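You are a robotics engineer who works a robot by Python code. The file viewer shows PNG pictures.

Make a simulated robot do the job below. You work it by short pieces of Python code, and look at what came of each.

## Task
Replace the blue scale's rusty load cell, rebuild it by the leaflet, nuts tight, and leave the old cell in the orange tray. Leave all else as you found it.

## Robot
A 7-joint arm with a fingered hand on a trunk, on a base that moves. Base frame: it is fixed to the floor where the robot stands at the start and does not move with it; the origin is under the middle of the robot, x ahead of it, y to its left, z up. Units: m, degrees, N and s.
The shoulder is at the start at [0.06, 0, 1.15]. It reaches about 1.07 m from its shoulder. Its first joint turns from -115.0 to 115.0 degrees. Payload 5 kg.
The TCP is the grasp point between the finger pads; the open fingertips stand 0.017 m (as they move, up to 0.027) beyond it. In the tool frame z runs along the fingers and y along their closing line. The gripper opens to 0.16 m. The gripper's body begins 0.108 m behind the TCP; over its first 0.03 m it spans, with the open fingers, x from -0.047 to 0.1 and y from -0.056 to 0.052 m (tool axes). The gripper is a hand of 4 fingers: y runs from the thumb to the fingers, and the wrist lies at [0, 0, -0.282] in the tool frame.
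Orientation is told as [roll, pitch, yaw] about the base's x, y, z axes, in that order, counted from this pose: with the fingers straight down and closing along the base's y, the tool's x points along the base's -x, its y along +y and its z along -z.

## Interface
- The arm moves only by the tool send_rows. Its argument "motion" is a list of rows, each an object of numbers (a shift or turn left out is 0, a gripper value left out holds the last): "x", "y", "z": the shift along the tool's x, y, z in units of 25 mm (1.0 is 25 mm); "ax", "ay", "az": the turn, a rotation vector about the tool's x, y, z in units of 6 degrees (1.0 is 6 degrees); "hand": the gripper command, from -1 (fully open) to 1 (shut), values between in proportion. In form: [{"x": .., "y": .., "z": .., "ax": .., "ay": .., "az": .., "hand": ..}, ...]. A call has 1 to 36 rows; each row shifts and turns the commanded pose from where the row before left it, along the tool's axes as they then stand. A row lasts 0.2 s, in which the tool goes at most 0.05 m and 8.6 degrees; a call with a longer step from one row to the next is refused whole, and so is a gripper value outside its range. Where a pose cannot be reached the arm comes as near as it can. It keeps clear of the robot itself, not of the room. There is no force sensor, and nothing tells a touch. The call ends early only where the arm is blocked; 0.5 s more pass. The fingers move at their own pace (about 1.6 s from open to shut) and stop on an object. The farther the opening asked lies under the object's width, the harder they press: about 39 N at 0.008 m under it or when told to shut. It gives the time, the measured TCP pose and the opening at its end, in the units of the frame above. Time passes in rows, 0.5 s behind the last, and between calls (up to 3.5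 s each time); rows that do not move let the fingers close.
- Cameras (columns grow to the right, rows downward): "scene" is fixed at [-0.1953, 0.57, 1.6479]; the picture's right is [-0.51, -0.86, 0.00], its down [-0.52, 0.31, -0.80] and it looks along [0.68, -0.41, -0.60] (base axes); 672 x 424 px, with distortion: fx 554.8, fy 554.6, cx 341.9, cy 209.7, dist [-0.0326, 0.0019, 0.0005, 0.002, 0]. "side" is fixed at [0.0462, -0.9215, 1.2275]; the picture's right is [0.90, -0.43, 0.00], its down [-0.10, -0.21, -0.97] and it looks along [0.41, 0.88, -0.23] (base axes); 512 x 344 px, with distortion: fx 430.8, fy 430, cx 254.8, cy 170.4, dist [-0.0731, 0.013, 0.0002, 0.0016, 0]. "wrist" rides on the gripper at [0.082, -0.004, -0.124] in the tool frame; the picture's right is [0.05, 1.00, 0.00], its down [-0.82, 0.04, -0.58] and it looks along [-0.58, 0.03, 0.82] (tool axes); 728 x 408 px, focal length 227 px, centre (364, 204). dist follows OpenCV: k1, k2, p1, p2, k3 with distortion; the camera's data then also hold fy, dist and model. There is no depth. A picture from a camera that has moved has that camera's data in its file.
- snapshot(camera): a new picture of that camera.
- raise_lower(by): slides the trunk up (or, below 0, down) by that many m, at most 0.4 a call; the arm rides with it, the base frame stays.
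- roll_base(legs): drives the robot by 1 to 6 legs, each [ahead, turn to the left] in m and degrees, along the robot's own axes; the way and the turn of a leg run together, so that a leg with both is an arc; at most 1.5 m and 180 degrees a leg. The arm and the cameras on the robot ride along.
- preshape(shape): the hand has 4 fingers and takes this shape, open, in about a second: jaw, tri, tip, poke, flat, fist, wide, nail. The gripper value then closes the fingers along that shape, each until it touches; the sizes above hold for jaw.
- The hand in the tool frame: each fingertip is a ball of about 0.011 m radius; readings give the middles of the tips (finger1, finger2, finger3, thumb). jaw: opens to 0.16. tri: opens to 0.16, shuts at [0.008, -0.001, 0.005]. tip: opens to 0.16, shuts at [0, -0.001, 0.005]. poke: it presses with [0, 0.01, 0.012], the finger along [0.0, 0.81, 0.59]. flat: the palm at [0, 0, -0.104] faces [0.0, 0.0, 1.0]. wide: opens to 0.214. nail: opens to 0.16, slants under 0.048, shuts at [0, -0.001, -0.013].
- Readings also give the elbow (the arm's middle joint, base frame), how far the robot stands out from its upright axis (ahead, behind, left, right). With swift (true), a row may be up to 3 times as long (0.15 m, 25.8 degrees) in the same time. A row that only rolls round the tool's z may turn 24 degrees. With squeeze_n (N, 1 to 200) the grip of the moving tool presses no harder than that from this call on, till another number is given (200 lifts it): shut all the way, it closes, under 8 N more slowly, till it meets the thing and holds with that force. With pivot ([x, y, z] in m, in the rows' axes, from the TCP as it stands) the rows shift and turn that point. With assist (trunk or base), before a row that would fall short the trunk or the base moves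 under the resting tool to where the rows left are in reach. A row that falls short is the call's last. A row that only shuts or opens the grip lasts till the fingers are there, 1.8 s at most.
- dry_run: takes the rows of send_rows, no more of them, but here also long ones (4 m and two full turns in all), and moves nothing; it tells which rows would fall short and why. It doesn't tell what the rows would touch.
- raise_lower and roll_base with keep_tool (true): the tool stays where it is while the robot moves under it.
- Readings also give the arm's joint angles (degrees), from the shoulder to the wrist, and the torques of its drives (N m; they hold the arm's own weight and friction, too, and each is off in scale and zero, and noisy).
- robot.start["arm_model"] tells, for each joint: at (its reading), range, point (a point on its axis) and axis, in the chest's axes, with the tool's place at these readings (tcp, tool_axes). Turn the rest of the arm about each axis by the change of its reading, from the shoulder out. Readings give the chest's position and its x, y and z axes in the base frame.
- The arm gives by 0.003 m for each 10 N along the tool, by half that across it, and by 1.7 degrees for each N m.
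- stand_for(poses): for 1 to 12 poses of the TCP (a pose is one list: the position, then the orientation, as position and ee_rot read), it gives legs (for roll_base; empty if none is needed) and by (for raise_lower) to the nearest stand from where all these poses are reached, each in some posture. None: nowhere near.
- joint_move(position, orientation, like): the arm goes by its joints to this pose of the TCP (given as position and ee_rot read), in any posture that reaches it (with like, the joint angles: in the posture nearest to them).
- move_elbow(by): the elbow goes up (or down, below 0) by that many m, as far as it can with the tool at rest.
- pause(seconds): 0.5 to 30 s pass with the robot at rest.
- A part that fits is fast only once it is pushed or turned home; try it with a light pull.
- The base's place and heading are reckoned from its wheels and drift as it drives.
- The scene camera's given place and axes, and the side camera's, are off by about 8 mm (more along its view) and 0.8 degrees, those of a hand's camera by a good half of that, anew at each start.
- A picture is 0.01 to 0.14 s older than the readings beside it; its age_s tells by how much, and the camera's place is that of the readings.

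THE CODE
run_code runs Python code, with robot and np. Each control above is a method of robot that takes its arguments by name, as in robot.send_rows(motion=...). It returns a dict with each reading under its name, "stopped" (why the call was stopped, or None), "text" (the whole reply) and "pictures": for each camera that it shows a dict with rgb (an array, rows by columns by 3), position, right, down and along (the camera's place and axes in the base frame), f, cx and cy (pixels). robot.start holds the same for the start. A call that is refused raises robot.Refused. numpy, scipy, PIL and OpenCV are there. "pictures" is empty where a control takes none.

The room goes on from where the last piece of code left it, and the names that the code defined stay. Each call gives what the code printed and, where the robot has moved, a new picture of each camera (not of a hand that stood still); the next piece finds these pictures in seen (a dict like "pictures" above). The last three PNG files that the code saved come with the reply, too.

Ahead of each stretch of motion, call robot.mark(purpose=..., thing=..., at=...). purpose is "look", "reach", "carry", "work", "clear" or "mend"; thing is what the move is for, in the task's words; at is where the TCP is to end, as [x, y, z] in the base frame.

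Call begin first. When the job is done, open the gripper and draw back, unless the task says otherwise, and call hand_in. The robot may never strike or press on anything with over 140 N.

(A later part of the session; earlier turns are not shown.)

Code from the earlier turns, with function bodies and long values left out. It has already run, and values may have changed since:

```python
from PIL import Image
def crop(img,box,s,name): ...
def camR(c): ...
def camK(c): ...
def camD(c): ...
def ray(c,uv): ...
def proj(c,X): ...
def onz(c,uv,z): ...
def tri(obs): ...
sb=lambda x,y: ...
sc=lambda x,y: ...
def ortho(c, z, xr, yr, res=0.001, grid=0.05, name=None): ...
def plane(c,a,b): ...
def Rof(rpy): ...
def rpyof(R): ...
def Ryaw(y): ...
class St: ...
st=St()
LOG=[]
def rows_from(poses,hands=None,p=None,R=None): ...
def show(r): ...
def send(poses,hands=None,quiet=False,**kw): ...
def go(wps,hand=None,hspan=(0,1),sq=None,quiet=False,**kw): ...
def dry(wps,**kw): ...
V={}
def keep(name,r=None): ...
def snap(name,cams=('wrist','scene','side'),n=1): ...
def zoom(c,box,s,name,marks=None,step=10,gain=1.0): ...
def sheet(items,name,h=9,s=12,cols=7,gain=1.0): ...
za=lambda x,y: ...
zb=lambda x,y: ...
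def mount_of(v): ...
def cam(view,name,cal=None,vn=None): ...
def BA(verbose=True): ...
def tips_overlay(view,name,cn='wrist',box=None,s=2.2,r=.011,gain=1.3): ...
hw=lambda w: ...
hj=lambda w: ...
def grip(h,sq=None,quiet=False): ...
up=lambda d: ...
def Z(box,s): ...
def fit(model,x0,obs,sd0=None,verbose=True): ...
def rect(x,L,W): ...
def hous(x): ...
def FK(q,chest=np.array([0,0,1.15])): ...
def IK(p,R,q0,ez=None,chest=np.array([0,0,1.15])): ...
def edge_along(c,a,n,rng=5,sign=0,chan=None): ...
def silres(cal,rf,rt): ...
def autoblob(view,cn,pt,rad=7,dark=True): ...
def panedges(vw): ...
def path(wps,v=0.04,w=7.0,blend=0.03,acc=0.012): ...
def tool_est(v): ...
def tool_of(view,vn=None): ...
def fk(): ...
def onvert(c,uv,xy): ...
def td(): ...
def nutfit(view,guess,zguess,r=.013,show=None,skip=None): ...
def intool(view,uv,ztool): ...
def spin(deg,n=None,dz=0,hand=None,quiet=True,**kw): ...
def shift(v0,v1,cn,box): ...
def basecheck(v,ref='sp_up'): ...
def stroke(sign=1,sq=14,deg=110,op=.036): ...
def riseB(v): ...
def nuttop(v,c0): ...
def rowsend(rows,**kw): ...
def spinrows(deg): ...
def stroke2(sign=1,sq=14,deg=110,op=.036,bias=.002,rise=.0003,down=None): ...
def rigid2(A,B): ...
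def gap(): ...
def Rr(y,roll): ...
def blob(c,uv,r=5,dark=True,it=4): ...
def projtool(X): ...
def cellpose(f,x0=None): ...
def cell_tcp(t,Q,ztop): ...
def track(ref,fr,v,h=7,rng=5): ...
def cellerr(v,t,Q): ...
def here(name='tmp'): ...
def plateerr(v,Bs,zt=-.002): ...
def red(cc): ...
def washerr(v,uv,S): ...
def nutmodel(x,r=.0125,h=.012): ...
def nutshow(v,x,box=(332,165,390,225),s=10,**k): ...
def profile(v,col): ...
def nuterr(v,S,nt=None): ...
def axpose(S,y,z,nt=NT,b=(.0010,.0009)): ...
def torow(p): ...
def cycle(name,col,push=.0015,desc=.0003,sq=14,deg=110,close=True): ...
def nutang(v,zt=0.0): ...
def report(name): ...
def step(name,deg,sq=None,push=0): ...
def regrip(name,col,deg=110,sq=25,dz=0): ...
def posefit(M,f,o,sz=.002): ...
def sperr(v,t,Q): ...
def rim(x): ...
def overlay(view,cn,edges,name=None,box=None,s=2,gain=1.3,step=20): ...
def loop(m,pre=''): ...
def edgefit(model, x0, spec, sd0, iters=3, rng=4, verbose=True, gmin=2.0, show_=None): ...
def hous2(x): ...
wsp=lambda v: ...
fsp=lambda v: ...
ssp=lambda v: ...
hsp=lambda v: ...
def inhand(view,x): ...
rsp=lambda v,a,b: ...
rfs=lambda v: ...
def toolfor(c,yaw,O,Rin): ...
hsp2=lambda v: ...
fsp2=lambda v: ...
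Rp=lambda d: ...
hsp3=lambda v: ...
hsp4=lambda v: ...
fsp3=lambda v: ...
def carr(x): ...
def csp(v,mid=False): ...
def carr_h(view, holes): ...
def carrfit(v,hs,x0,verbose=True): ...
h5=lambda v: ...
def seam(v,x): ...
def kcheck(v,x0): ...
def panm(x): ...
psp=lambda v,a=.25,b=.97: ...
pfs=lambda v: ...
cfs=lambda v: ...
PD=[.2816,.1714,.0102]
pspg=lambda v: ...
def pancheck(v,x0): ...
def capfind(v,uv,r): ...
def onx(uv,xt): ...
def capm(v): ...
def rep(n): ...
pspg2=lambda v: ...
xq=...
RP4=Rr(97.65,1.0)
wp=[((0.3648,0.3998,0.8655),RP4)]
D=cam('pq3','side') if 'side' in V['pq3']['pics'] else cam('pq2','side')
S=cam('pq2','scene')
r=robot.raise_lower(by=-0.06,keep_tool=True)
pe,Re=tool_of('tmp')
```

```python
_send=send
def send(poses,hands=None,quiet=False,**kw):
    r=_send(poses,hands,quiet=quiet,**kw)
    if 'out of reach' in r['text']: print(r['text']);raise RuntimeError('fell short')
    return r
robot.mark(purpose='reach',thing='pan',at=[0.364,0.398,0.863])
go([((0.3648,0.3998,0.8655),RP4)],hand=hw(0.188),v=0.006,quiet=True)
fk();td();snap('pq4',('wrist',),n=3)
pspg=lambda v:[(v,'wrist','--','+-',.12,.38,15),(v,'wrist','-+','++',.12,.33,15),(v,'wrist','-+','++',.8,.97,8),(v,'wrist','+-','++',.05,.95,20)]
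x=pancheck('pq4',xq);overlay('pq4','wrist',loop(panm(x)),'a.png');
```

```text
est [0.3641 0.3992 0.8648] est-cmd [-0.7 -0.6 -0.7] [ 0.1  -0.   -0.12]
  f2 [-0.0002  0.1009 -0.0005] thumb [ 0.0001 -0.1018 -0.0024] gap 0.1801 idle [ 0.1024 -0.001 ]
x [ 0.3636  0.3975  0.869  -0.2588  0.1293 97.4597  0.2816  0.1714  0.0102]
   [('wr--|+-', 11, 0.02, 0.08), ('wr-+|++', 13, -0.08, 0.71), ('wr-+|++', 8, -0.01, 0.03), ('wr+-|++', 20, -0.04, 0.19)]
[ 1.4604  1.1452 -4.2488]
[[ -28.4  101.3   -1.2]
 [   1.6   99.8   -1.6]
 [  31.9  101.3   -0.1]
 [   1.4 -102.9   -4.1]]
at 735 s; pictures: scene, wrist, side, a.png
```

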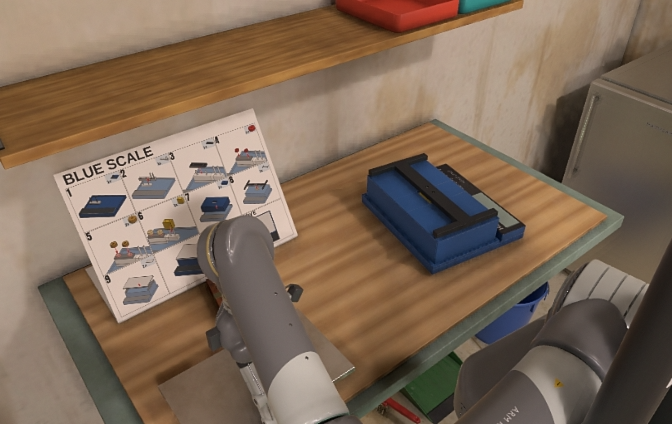

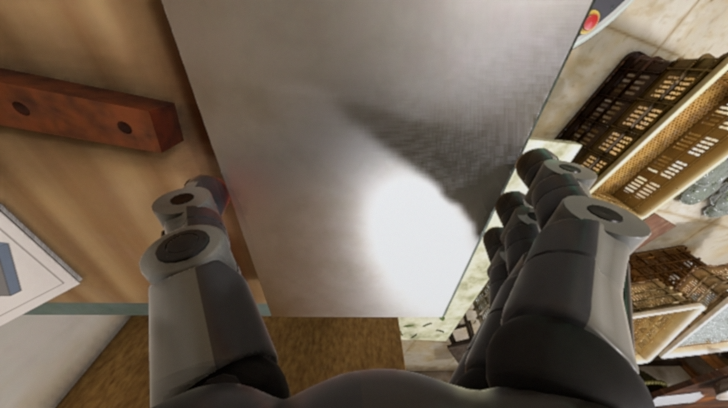

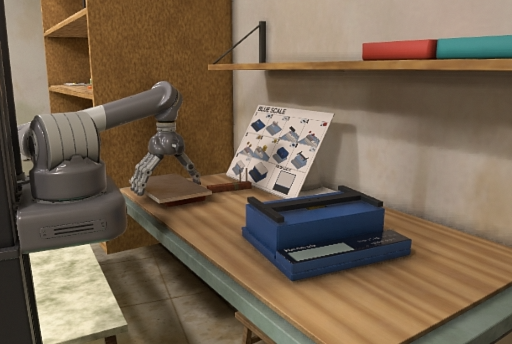

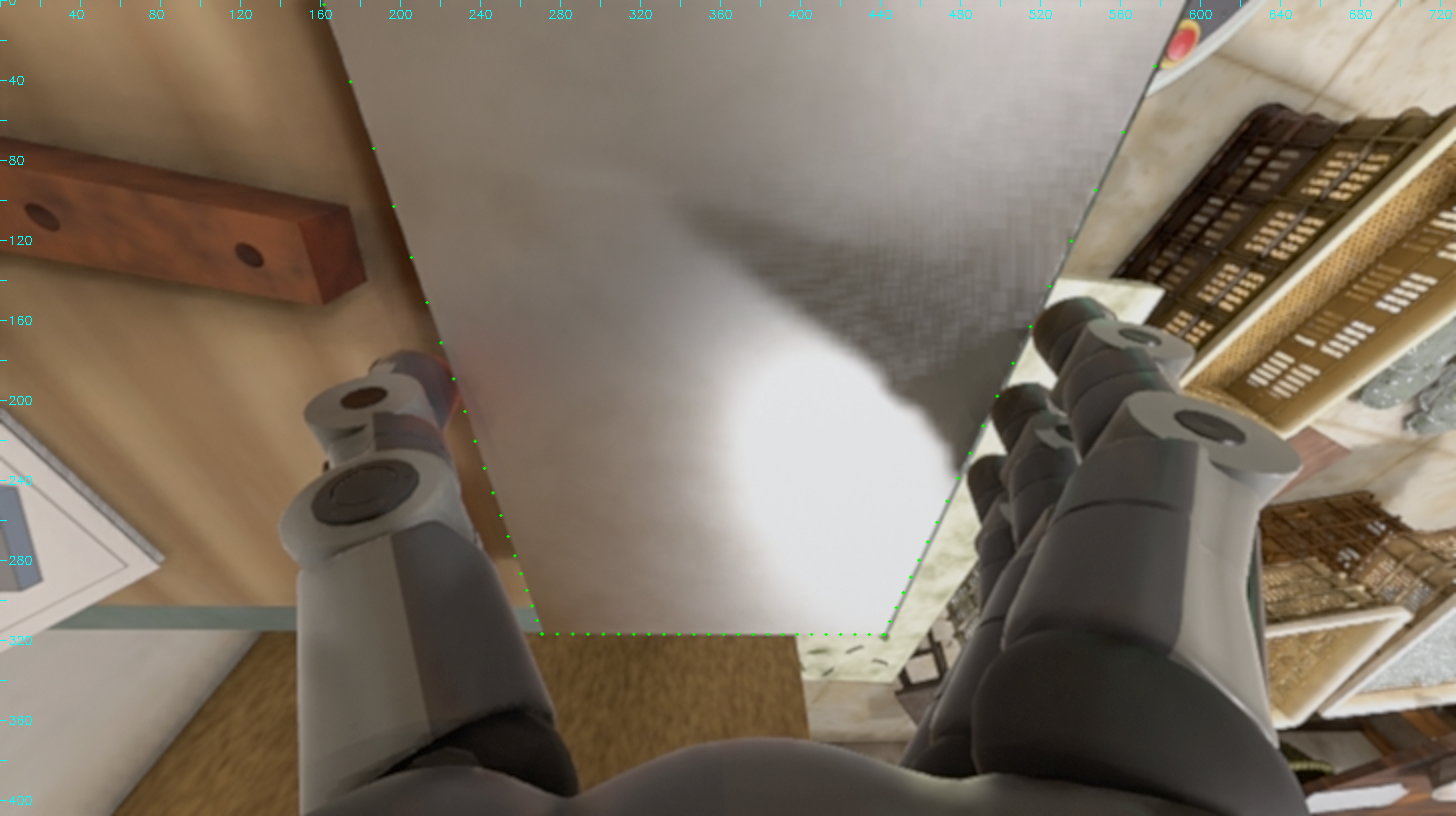

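```python
pa=st.p+np.array([-0.0002,-0.0009,-0.0013])
ps=[(pa,RP4),(pa,RP4)];hs=[st.hand]*2
for d in [.001,.002,.003,.004,.0047,.0051,.0053]: ps.append((pa-up(d),RP4));hs.append(1.0)
send(ps,hs,squeeze_n=200,quiet=True);rep('c1')
x=pancheck('sqc1',np.r_[.3636,.398,.8686,0,0,97.5,PD])
ims=[zoom(V[k]['pics']['wrist'],(130,130,270,300),3,None,gain=1.5) for k in ['pan_t0','pp4','sqb200','sqc1']]+[zoom(V[k]['pics']['wrist'],(480,120,620,290),3,None,gain=1.5) for k in ['pan_t0','pp4','sqb200','sqc1']]
Image.fromarray(np.vstack([np.hstack(ims[:4]),np.hstack(ims[4:])])).save('a.png')
```

```text
c1 est z 0.8618 cmd 0.8589 roll 0.76 [-16.41, -14.22]
tmp2       fmid 584.4 fdist 552.5 bow -2.8 | tmid 192.1 tdist 197.9 bow -0.1 | f 0.0951 0.0033 th -0.0960 0.0017 w 0.1695
x [ 0.3639  0.3987  0.8685 -0.024   0.2003 97.5022  0.2816  0.1714  0.0102]
   [('wr--|+-', 12, -0.02, 0.08), ('wr-+|++', 13, -0.07, 0.69), ('wr-+|++', 8, 0.01, 0.03), ('wr+-|++', 20, 0.0, 0.53)]
[-0.1893  0.256  -6.7004]
[[-30.1  94.7  -8.4]
 [ -0.4  95.2  -9.2]
 [ 29.6  95.   -8.6]
 [ -0.4 -96.1  -9.7]]
at 737 s; pictures: scene, wrist, side, a.png
```

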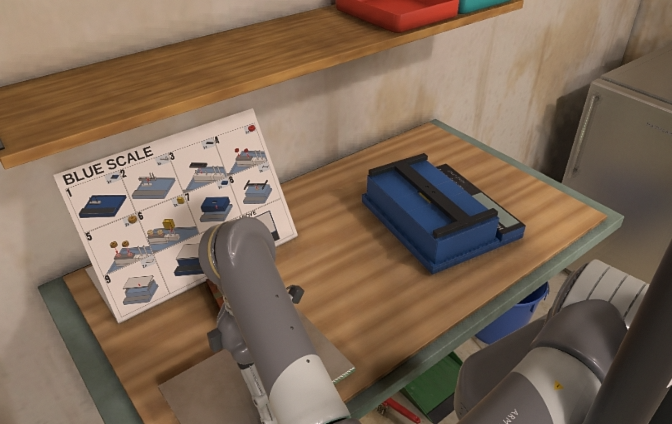

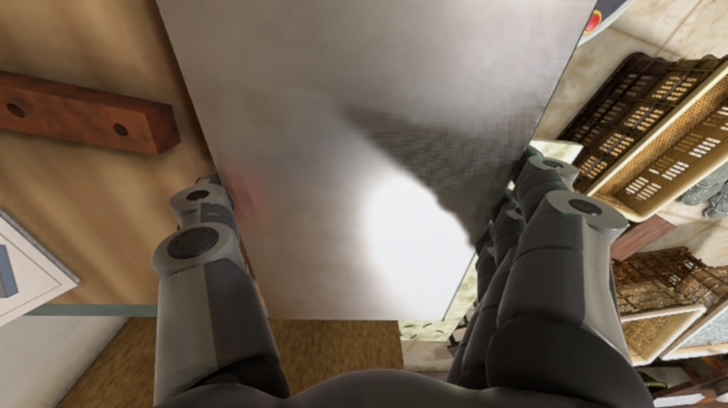

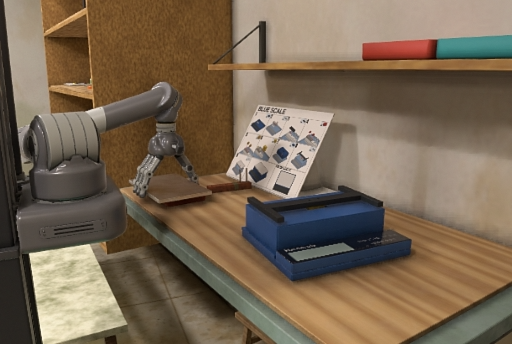

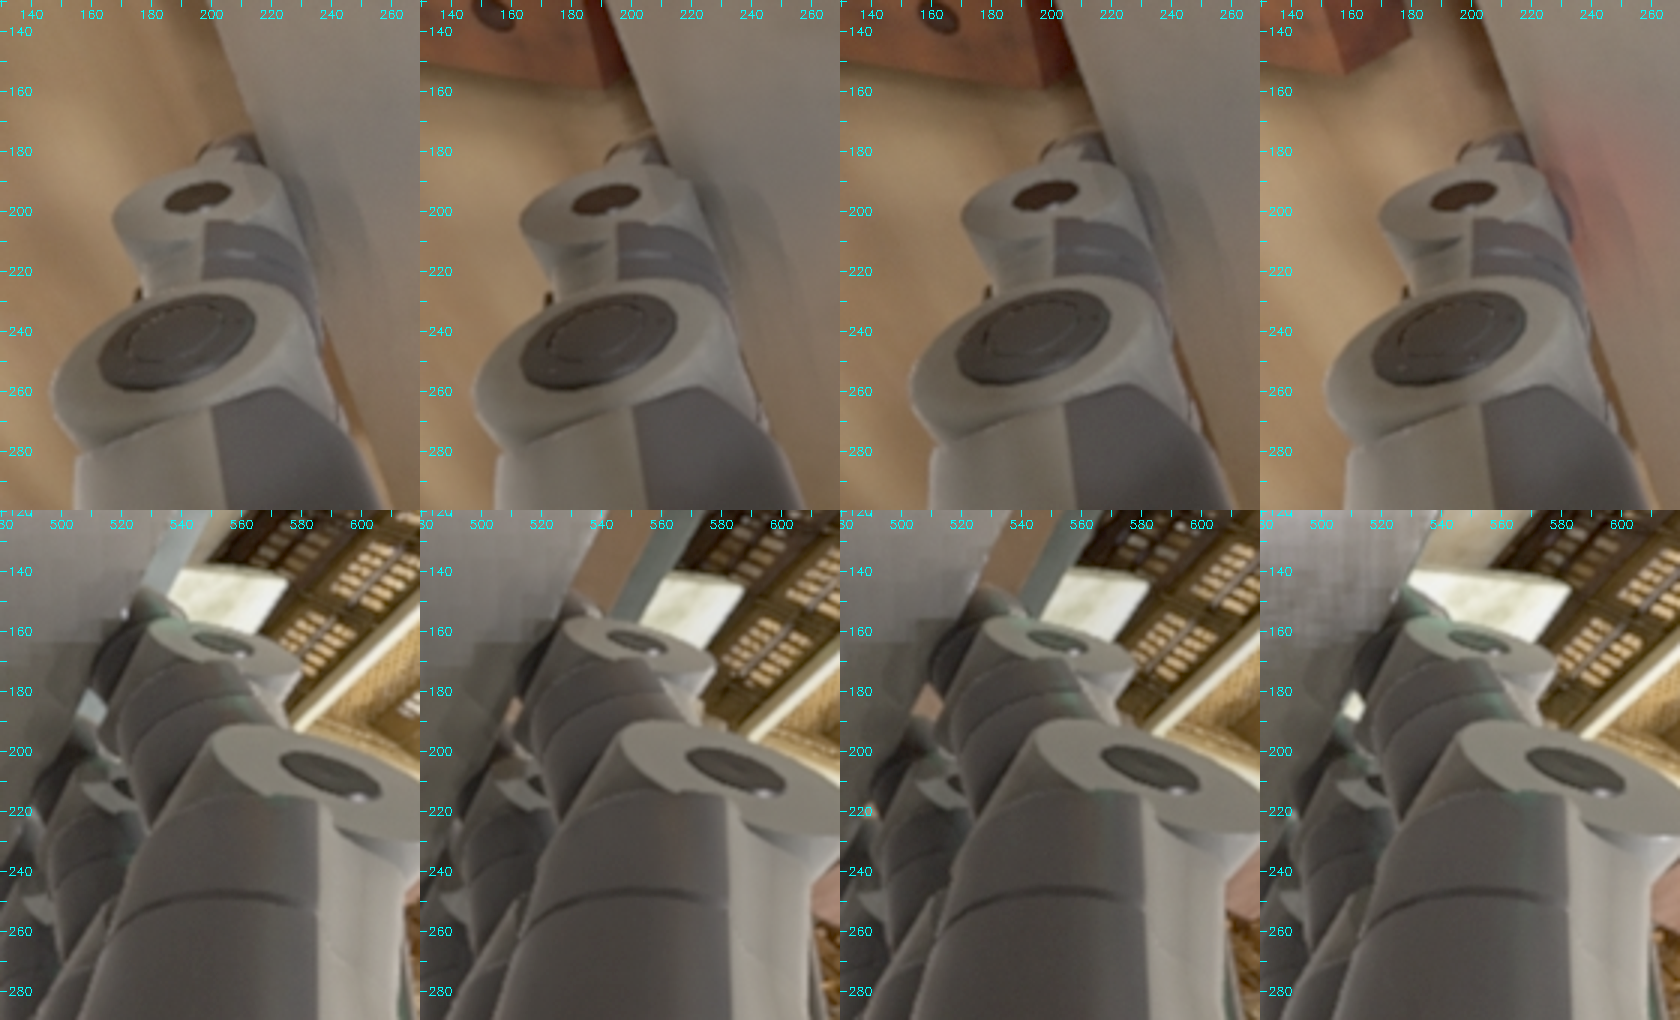

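```python
robot.mark(purpose='carry',thing='pan',at=[0.578,-0.1224,0.929])
go([(st.p+up(0.0105),RP4)],v=0.004,quiet=True);rep('c2')
fk();td();snap('pq5',n=3)
p,R=tool_of('pq5')
for r0,dz in [(0,.006),(1.5,.003),(-1.5,.003)]: xa=pancheck('pq5',np.r_[p[0],p[1],p[2]+dz,r0,0,97.5,PD])
Image.fromarray(np.vstack([zoom(V[k]['pics']['side'],(115,160,235,215),9,None,gain=1.4,step=5) for k in ['pq2','pq5']])).save('c.png')
```

```text
c2 est z 0.8681 cmd 0.8694 roll 0.71 [-18.64, -20.6]
tmp2       fmid 583.0 fdist 550.2 bow -1.5 | tmid 192.3 tdist 199.7 bow 1.5 | f 0.0952 0.0040 th -0.0952 0.0020 w 0.1676
  est [0.3635 0.399  0.8681] est-cmd [-1.1  0.1 -1.3] [ 0.13 -0.3  -0.08]
  f2 [0.0001 0.0953 0.0038] thumb [ 0.0003 -0.0952  0.002 ] gap 0.1679 idle [0.0954 0.004 ]
x [ 0.3676  0.391   0.8752  1.3439  0.0486 97.2816  0.2816  0.1714  0.0102]
   [('wr--|+-', 10, -0.05, 0.54), ('wr-+|++', 11, -0.02, 0.56), ('wr-+|++', 8, 0.04, 0.13), ('wr+-|++', 20, 0.03, 0.23)]
[ 8.3476 -2.8986 -7.1884]
[[-21.8  98.1 -12.3]
 [  7.8  98.1 -12. ]
 [ 37.1  97.9 -12.3]
 [  8.5 -92.4  -8.1]]
x [ 0.3637  0.3989  0.8712  1.5282  0.2445 97.431   0.2816  0.1714  0.0102]
   [('wr--|+-', 12, 0.02, 0.06), ('wr-+|++', 13, -0.02, 0.64), ('wr-+|++', 8, 0.02, 0.18), ('wr+-|++', 20, 0.0, 0.21)]
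[ 0.0059 -0.0597 -3.1629]
[[-29.8  95.3  -8.7]
 [ -0.2  95.3  -8.3]
 [ 29.1  95.   -8.4]
 [ -0.1 -95.2  -3.8]]
x [  0.361    0.4217   0.8671   3.1499   3.4801 100.901    0.2816   0.1714   0.0102]
   [('wr--|+-', 15, 0.1, 1.17), ('wr-+|++', 15, 0.12, 1.15), ('wr-+|++', 8, -0.06, 0.17), ('wr+-|++', 20, -0.01, 0.29)]
[-22.923   -0.4121   0.9701]
[[-46.7  98.3 -10.2]
 [-17.2  96.6  -8.1]
 [ 12.   94.7  -6.4]
 [-28.5 -93.3   1.1]]
at 738 s; pictures: scene, wrist, side, c.png
```

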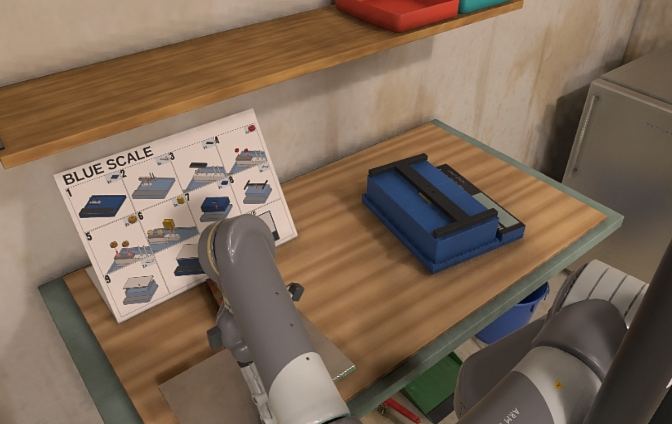

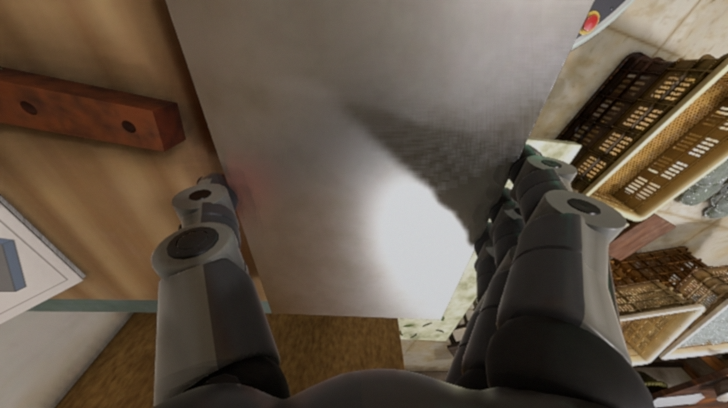

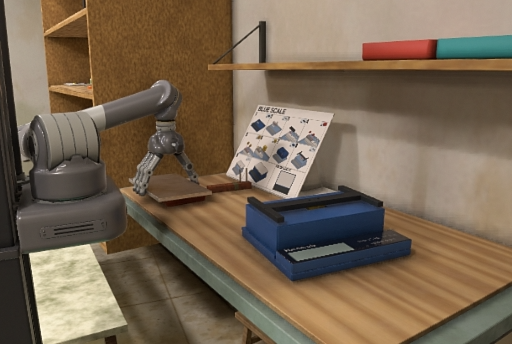

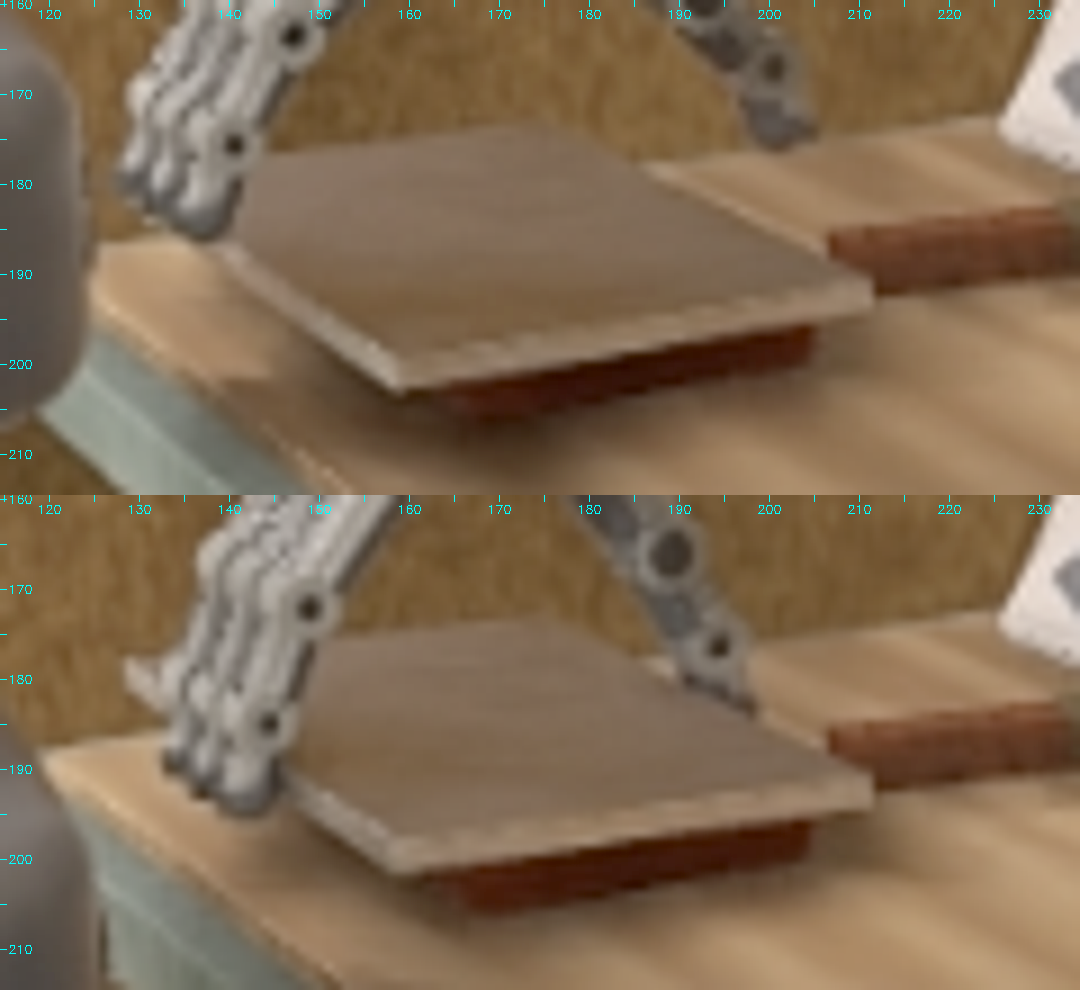

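```python
k0=[k for k in V if 'scene' in V[k]['pics']][:6];print(k0)
zoom(V['s0']['pics']['scene'],(160,310,340,424),7,'a.png',gain=1.3)
Image.fromarray(np.vstack([zoom(V[k]['pics']['side'],(135,170,225,215),12,None,gain=1.5,step=5) for k in ['s0','pp0','pq5']])).save('b.png')
print(shift('pp0','pq2','side',(196,197,212,204)),shift('pp0','pq5','side',(196,197,212,204)))
```

```text
['a1', 'a2', 's0', 'a3', 'pan_grip', 'pan_up']
(array([-3.03,  0.76]), 0.927) (array([-2.38,  0.56]), 0.966)
at 738 s; pictures: a.png, b.png
```

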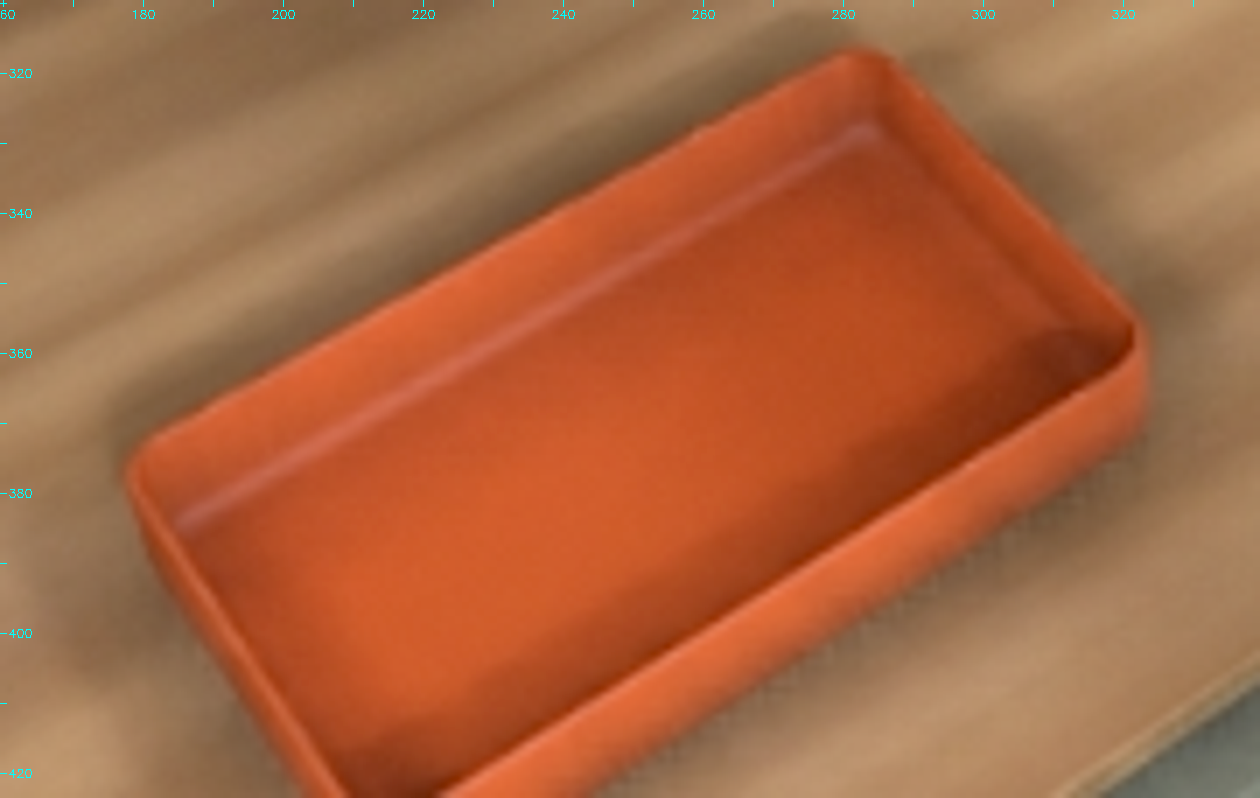

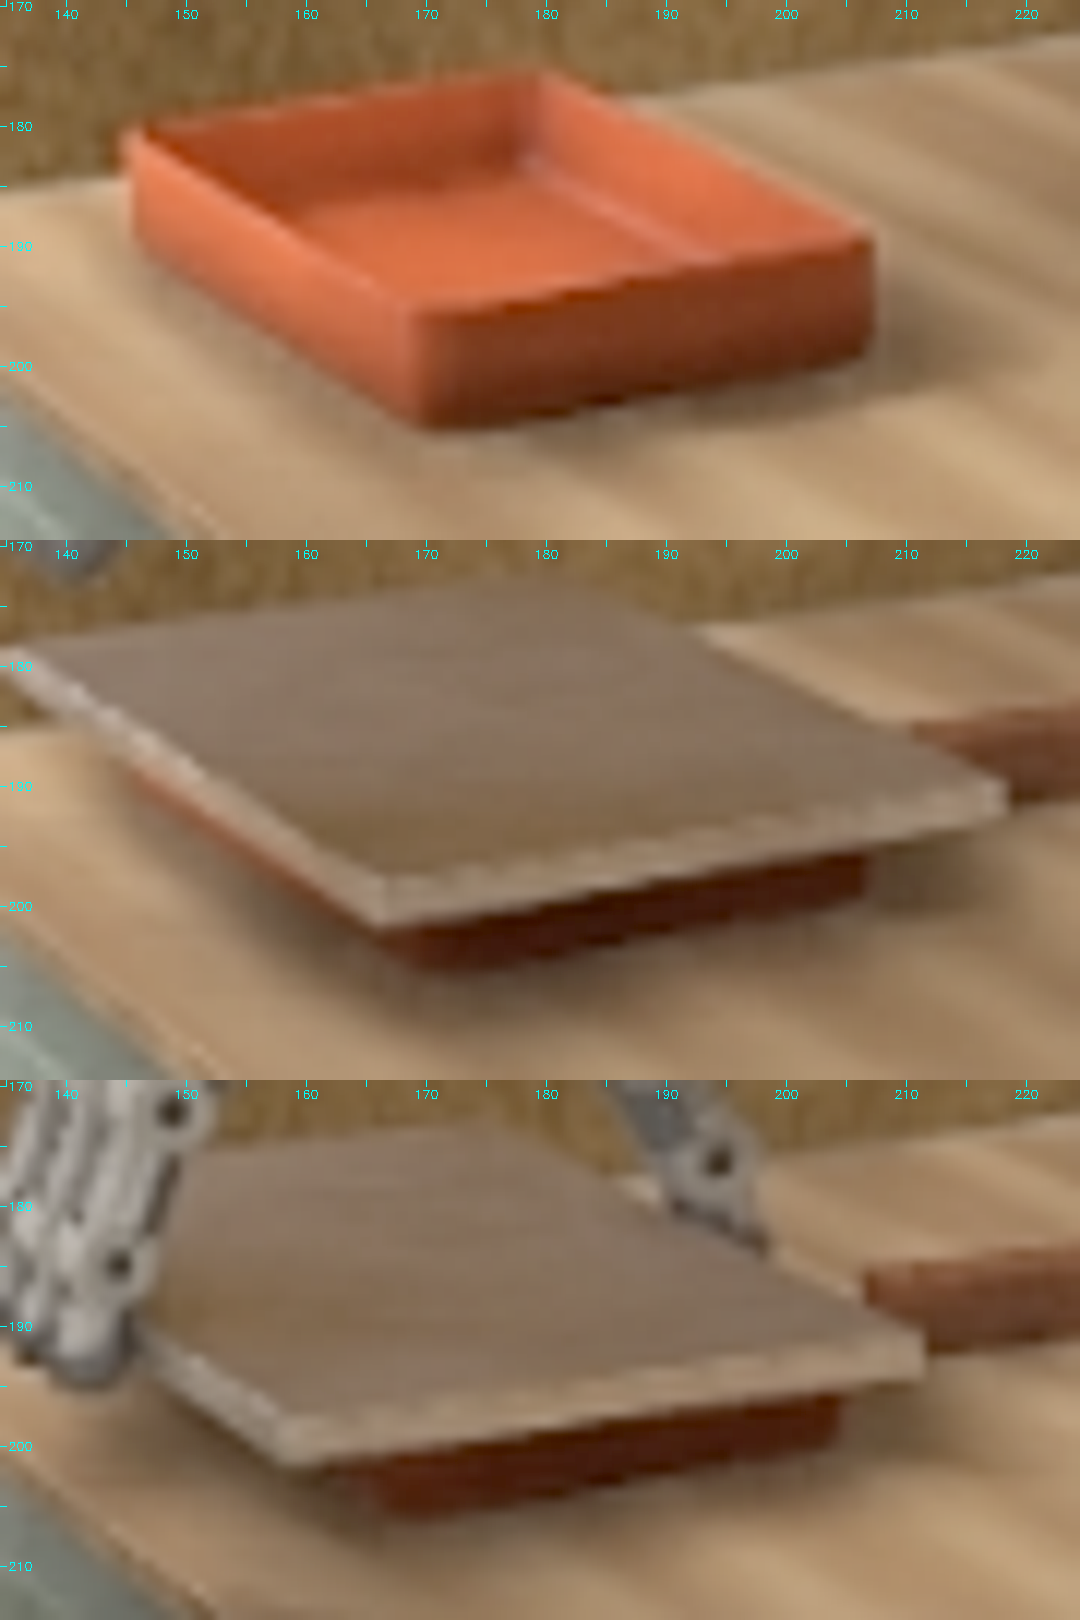

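```python
import inspect, time
print(st.p, rpyof(st.R), st.hand)
print(st.last['text'])
```

```text
[0.3646 0.3989 0.8694] [ 1.    0.   97.65] 1.0
clock: 738.4
position: [0.3633, 0.3995, 0.8678]
ee_rot: [0.7, -0.1, 97.6]
gripper_width: 0.1676
shape: wide
fingertips: [[0.0297, 0.0954, 0.004], [0.0001, 0.0953, 0.0038], [-0.0292, 0.095, 0.0041], [0.0003, -0.0952, 0.002]]
joint angles: [-106.5, 98.3, -104.1, 111.1, 41.8, 135.9, 118.3]
joint torques: [0.49, -18.64, -20.6, 0.95, 0.08, 0.06, -0.02]
elbow: [-0.014, 0.3812, 1.043]
joints allow a turn about the tool's z of: [40.0, 0.0]
trunk travel left (down, up): [-0.699, 0.291]
robot x, y, heading: [0.0043, -0.0, -0.1]
stands out: [0.475, 0.302, 0.47, 0.345]
chest position: [-0.0004, 0.0006, 1.0894]
chest axes: [[1.0, 0.0001, 0.0], [-0.0001, 1.0, -0.0003], [0.0, 0.0003, 1.0]]
at 738 s; pictures: none, as the robot has not moved
```

```python
snap('n0',n=2)
for c in ['wrist','scene','side']:
    Image.fromarray(V['n0']['pics'][c]['rgb']).resize((int(V['n0']['pics'][c]['rgb'].shape[1]*2),int(V['n0']['pics'][c]['rgb'].shape[0]*2)),Image.BICUBIC).save(f'n0_{c}.png')
x=pancheck('n0',np.r_[0.3637,0.3989,0.871,-1.5,0,97.5,PD])
print(x)
```

```text
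x [ 0.3685  0.3935  0.8729  1.8817 -0.3694 98.1738  0.2816  0.1714  0.0102]
   [('wr--|+-', 10, 0.0, 0.51), ('wr-+|++', 10, 0.03, 1.15), ('wr-+|++', 8, 0.0, 0.4), ('wr+-|++', 20, -0.0, 0.2)]
[ 6.0345 -4.1444 -4.9359]
[[-22.6  99.6 -10.9]
 [  7.   99.2 -10.8]
 [ 36.3  98.5 -11.2]
 [  4.7 -91.2  -5.1]]
[ 0.3685  0.3935  0.8729  1.8817 -0.3694 98.1738  0.2816  0.1714  0.0102]
at 738 s; pictures: n0_wrist.png, n0_scene.png, n0_side.png
```

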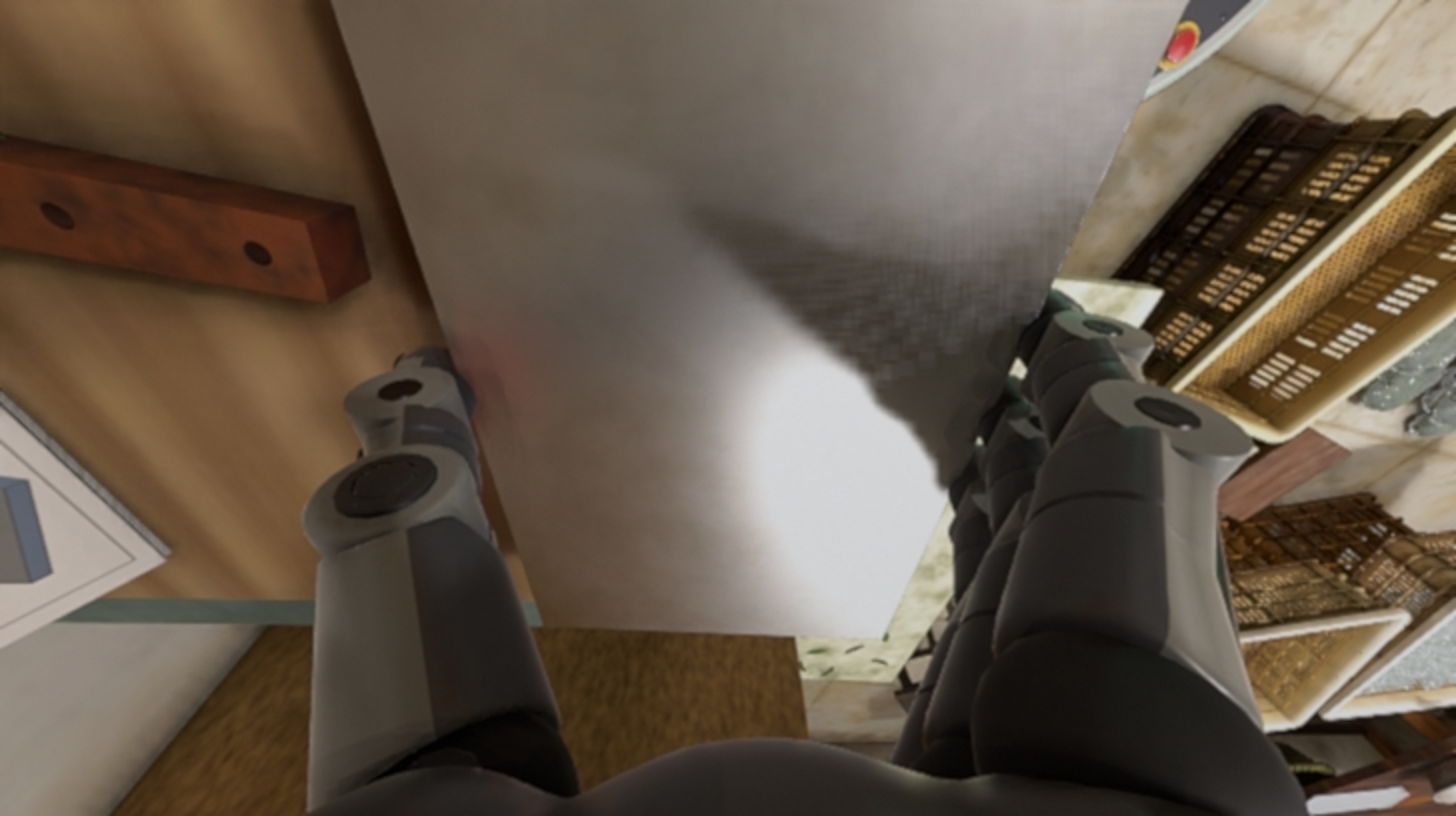

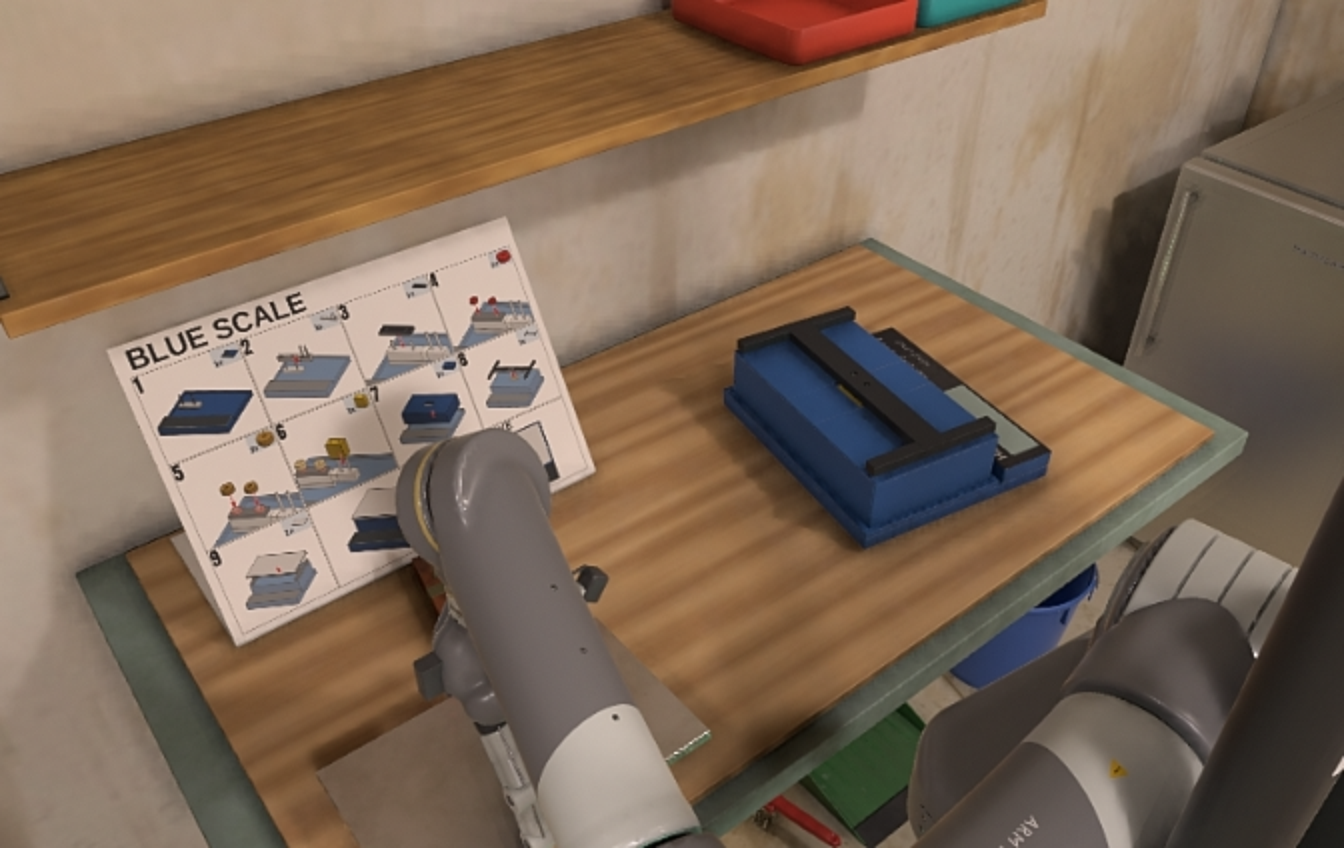

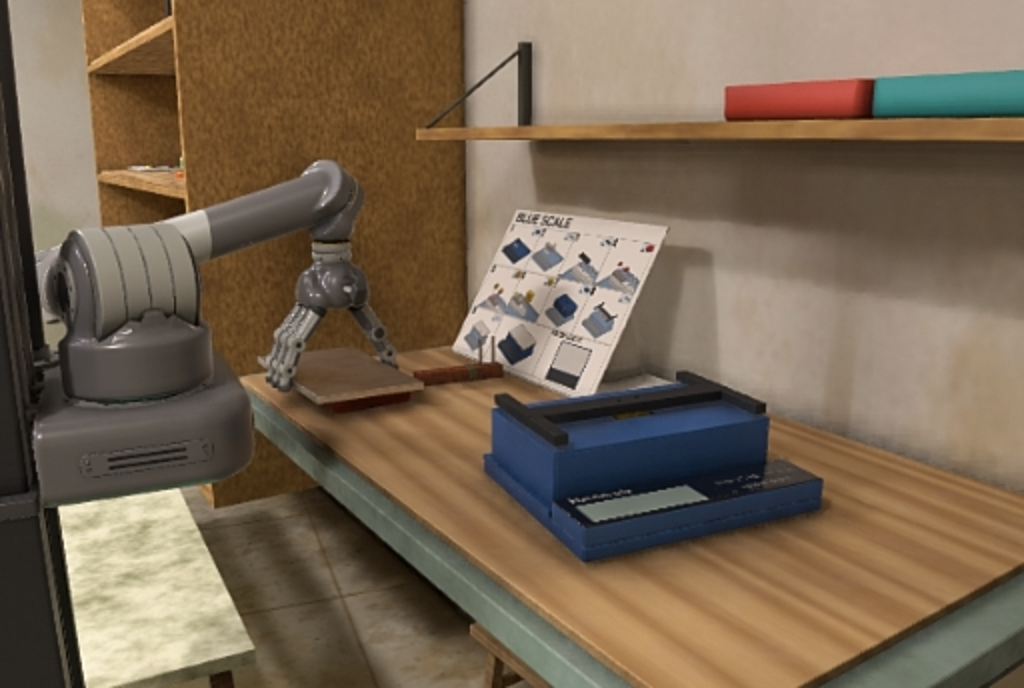

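```python
for r in LOG[-26:]:
    T=np.array(r['fingertips'])
    print(r['clock'],r['position'],r['ee_rot'],r['gripper_width'],T[1],T[3],r['joint torques'][1:3])
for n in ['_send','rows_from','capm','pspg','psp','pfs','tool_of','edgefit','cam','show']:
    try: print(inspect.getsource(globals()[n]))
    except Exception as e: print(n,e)
print([k for k in V.keys()][-30:])
```

```text
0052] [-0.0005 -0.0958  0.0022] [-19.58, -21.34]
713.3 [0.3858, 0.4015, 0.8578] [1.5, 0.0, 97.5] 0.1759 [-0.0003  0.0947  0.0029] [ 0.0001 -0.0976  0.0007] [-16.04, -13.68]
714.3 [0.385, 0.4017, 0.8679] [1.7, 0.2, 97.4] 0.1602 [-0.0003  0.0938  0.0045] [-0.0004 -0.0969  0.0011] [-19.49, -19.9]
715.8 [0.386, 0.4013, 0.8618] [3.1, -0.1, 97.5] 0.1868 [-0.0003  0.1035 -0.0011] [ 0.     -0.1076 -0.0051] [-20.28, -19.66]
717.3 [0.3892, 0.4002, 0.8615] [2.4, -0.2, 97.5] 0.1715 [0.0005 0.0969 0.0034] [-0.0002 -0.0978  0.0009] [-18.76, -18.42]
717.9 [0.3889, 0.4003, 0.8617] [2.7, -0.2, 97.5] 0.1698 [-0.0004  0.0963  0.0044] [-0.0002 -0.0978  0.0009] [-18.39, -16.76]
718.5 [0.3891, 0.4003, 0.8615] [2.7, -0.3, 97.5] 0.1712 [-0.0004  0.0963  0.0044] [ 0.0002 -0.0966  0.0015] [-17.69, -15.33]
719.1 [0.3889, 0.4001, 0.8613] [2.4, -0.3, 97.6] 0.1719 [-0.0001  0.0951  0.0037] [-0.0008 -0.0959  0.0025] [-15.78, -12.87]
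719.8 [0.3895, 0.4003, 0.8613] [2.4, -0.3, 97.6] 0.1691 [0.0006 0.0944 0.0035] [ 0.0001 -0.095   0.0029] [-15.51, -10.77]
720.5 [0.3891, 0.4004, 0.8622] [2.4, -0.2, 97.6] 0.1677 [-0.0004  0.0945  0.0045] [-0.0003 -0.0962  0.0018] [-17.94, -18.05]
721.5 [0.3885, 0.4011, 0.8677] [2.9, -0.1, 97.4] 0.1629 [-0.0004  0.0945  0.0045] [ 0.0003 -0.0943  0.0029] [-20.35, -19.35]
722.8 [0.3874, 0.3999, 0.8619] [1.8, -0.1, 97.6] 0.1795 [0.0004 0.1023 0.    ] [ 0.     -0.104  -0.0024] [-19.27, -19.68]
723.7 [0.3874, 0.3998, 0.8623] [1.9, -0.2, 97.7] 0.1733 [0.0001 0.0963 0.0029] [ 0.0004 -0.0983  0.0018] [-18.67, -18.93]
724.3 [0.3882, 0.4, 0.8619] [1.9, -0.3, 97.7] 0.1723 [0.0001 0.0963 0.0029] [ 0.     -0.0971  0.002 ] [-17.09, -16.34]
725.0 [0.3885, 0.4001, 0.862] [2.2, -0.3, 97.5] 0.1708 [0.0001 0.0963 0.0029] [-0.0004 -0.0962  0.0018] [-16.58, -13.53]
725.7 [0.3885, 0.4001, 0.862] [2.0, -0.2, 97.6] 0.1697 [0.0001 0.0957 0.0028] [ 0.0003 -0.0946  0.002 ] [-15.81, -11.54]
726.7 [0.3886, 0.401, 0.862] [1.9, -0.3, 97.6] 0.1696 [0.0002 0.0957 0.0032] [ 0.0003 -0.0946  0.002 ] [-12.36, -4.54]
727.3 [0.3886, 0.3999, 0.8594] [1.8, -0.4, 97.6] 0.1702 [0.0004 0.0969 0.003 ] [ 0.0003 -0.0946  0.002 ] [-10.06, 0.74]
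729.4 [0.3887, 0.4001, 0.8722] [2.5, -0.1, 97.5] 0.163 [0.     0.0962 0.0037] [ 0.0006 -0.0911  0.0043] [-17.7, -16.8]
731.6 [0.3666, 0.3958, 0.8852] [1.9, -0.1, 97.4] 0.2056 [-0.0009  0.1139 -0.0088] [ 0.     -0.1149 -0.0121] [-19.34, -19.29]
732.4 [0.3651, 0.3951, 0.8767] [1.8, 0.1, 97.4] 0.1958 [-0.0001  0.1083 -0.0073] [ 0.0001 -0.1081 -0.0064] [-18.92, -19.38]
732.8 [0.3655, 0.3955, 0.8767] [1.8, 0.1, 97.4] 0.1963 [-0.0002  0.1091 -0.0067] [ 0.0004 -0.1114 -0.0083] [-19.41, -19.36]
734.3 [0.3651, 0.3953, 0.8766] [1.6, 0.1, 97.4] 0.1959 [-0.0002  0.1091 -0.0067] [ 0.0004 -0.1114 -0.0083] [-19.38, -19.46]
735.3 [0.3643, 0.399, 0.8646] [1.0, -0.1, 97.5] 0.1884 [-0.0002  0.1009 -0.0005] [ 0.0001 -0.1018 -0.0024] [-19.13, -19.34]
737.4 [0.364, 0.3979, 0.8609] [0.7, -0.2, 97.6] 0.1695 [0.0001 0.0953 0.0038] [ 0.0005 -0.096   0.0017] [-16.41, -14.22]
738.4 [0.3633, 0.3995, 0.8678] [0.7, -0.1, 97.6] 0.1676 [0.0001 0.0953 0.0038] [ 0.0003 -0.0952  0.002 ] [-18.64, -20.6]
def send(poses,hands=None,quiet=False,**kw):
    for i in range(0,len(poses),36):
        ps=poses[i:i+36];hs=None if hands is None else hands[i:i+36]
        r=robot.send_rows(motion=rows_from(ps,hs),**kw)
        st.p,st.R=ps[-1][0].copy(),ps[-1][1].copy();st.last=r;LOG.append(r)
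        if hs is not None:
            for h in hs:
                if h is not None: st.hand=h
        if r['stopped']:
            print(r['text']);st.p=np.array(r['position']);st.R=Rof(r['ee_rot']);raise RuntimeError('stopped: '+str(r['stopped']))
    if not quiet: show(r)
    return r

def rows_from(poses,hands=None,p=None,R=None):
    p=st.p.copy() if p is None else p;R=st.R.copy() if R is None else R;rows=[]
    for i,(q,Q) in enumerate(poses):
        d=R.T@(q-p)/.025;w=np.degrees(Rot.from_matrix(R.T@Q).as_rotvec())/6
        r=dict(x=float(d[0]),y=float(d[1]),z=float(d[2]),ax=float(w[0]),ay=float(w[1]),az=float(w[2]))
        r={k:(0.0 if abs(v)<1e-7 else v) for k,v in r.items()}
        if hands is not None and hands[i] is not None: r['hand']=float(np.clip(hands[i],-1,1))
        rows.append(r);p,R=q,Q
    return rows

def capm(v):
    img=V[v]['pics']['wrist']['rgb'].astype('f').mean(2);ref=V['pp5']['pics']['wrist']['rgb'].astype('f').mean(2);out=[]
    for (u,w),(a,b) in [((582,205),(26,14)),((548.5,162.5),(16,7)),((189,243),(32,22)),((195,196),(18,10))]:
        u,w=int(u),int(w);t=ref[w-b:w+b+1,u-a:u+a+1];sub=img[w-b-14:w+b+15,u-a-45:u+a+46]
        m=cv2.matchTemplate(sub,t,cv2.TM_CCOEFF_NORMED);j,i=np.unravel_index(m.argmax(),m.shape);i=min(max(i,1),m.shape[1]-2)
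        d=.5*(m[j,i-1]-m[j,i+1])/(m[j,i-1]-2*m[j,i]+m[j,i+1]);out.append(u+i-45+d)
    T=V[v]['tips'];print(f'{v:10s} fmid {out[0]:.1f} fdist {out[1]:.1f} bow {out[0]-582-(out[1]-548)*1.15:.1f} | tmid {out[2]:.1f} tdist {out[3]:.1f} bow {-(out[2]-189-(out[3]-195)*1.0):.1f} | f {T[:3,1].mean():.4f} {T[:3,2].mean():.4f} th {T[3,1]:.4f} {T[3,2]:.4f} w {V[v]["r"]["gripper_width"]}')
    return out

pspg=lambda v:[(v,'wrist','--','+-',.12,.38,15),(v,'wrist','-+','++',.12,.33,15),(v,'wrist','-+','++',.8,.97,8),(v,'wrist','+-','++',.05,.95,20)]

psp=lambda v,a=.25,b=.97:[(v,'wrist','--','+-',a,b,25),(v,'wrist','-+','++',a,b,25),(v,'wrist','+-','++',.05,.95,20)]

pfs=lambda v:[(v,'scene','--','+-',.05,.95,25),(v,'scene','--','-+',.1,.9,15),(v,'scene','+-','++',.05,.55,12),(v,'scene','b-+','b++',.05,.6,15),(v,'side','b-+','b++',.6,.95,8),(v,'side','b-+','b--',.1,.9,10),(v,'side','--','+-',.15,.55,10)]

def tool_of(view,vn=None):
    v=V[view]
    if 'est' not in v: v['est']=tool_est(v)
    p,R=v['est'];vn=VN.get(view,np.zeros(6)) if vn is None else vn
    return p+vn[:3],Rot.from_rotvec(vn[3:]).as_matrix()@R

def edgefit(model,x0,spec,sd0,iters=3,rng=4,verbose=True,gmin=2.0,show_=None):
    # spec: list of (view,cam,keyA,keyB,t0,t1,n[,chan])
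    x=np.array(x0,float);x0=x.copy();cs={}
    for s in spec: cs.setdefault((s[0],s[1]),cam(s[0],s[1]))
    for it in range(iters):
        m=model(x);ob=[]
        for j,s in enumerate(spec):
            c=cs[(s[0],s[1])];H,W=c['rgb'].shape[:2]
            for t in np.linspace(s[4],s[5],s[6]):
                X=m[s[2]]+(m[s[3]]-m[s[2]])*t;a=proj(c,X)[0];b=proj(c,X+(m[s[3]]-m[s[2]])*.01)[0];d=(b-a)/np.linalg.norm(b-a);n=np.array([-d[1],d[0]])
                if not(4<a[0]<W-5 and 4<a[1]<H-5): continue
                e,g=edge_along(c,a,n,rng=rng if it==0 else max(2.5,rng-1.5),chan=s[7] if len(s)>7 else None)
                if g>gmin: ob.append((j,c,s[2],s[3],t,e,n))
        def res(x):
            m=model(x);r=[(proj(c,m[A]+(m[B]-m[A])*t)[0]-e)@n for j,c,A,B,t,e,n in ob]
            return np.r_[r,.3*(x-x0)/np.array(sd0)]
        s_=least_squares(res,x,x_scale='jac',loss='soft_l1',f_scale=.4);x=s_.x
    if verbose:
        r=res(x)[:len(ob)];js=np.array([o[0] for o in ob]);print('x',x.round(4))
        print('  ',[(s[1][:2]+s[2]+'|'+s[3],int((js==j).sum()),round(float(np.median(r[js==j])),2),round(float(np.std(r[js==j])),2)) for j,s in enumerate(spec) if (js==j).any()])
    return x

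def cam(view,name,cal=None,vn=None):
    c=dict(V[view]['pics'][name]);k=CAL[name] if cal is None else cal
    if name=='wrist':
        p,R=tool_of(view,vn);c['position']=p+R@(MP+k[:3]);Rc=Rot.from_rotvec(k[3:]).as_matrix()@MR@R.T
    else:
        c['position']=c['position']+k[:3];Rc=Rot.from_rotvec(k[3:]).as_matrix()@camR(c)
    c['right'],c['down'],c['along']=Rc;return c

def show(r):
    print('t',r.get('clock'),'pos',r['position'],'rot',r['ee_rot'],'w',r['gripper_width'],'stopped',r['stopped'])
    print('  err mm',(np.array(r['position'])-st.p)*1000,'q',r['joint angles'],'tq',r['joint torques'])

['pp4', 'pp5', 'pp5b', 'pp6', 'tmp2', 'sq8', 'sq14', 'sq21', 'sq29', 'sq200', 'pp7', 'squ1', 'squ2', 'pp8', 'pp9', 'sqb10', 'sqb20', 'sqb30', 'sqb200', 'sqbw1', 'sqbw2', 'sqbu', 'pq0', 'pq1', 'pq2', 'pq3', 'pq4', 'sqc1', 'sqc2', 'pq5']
at 738 s; pictures: none, as the robot has not moved
```

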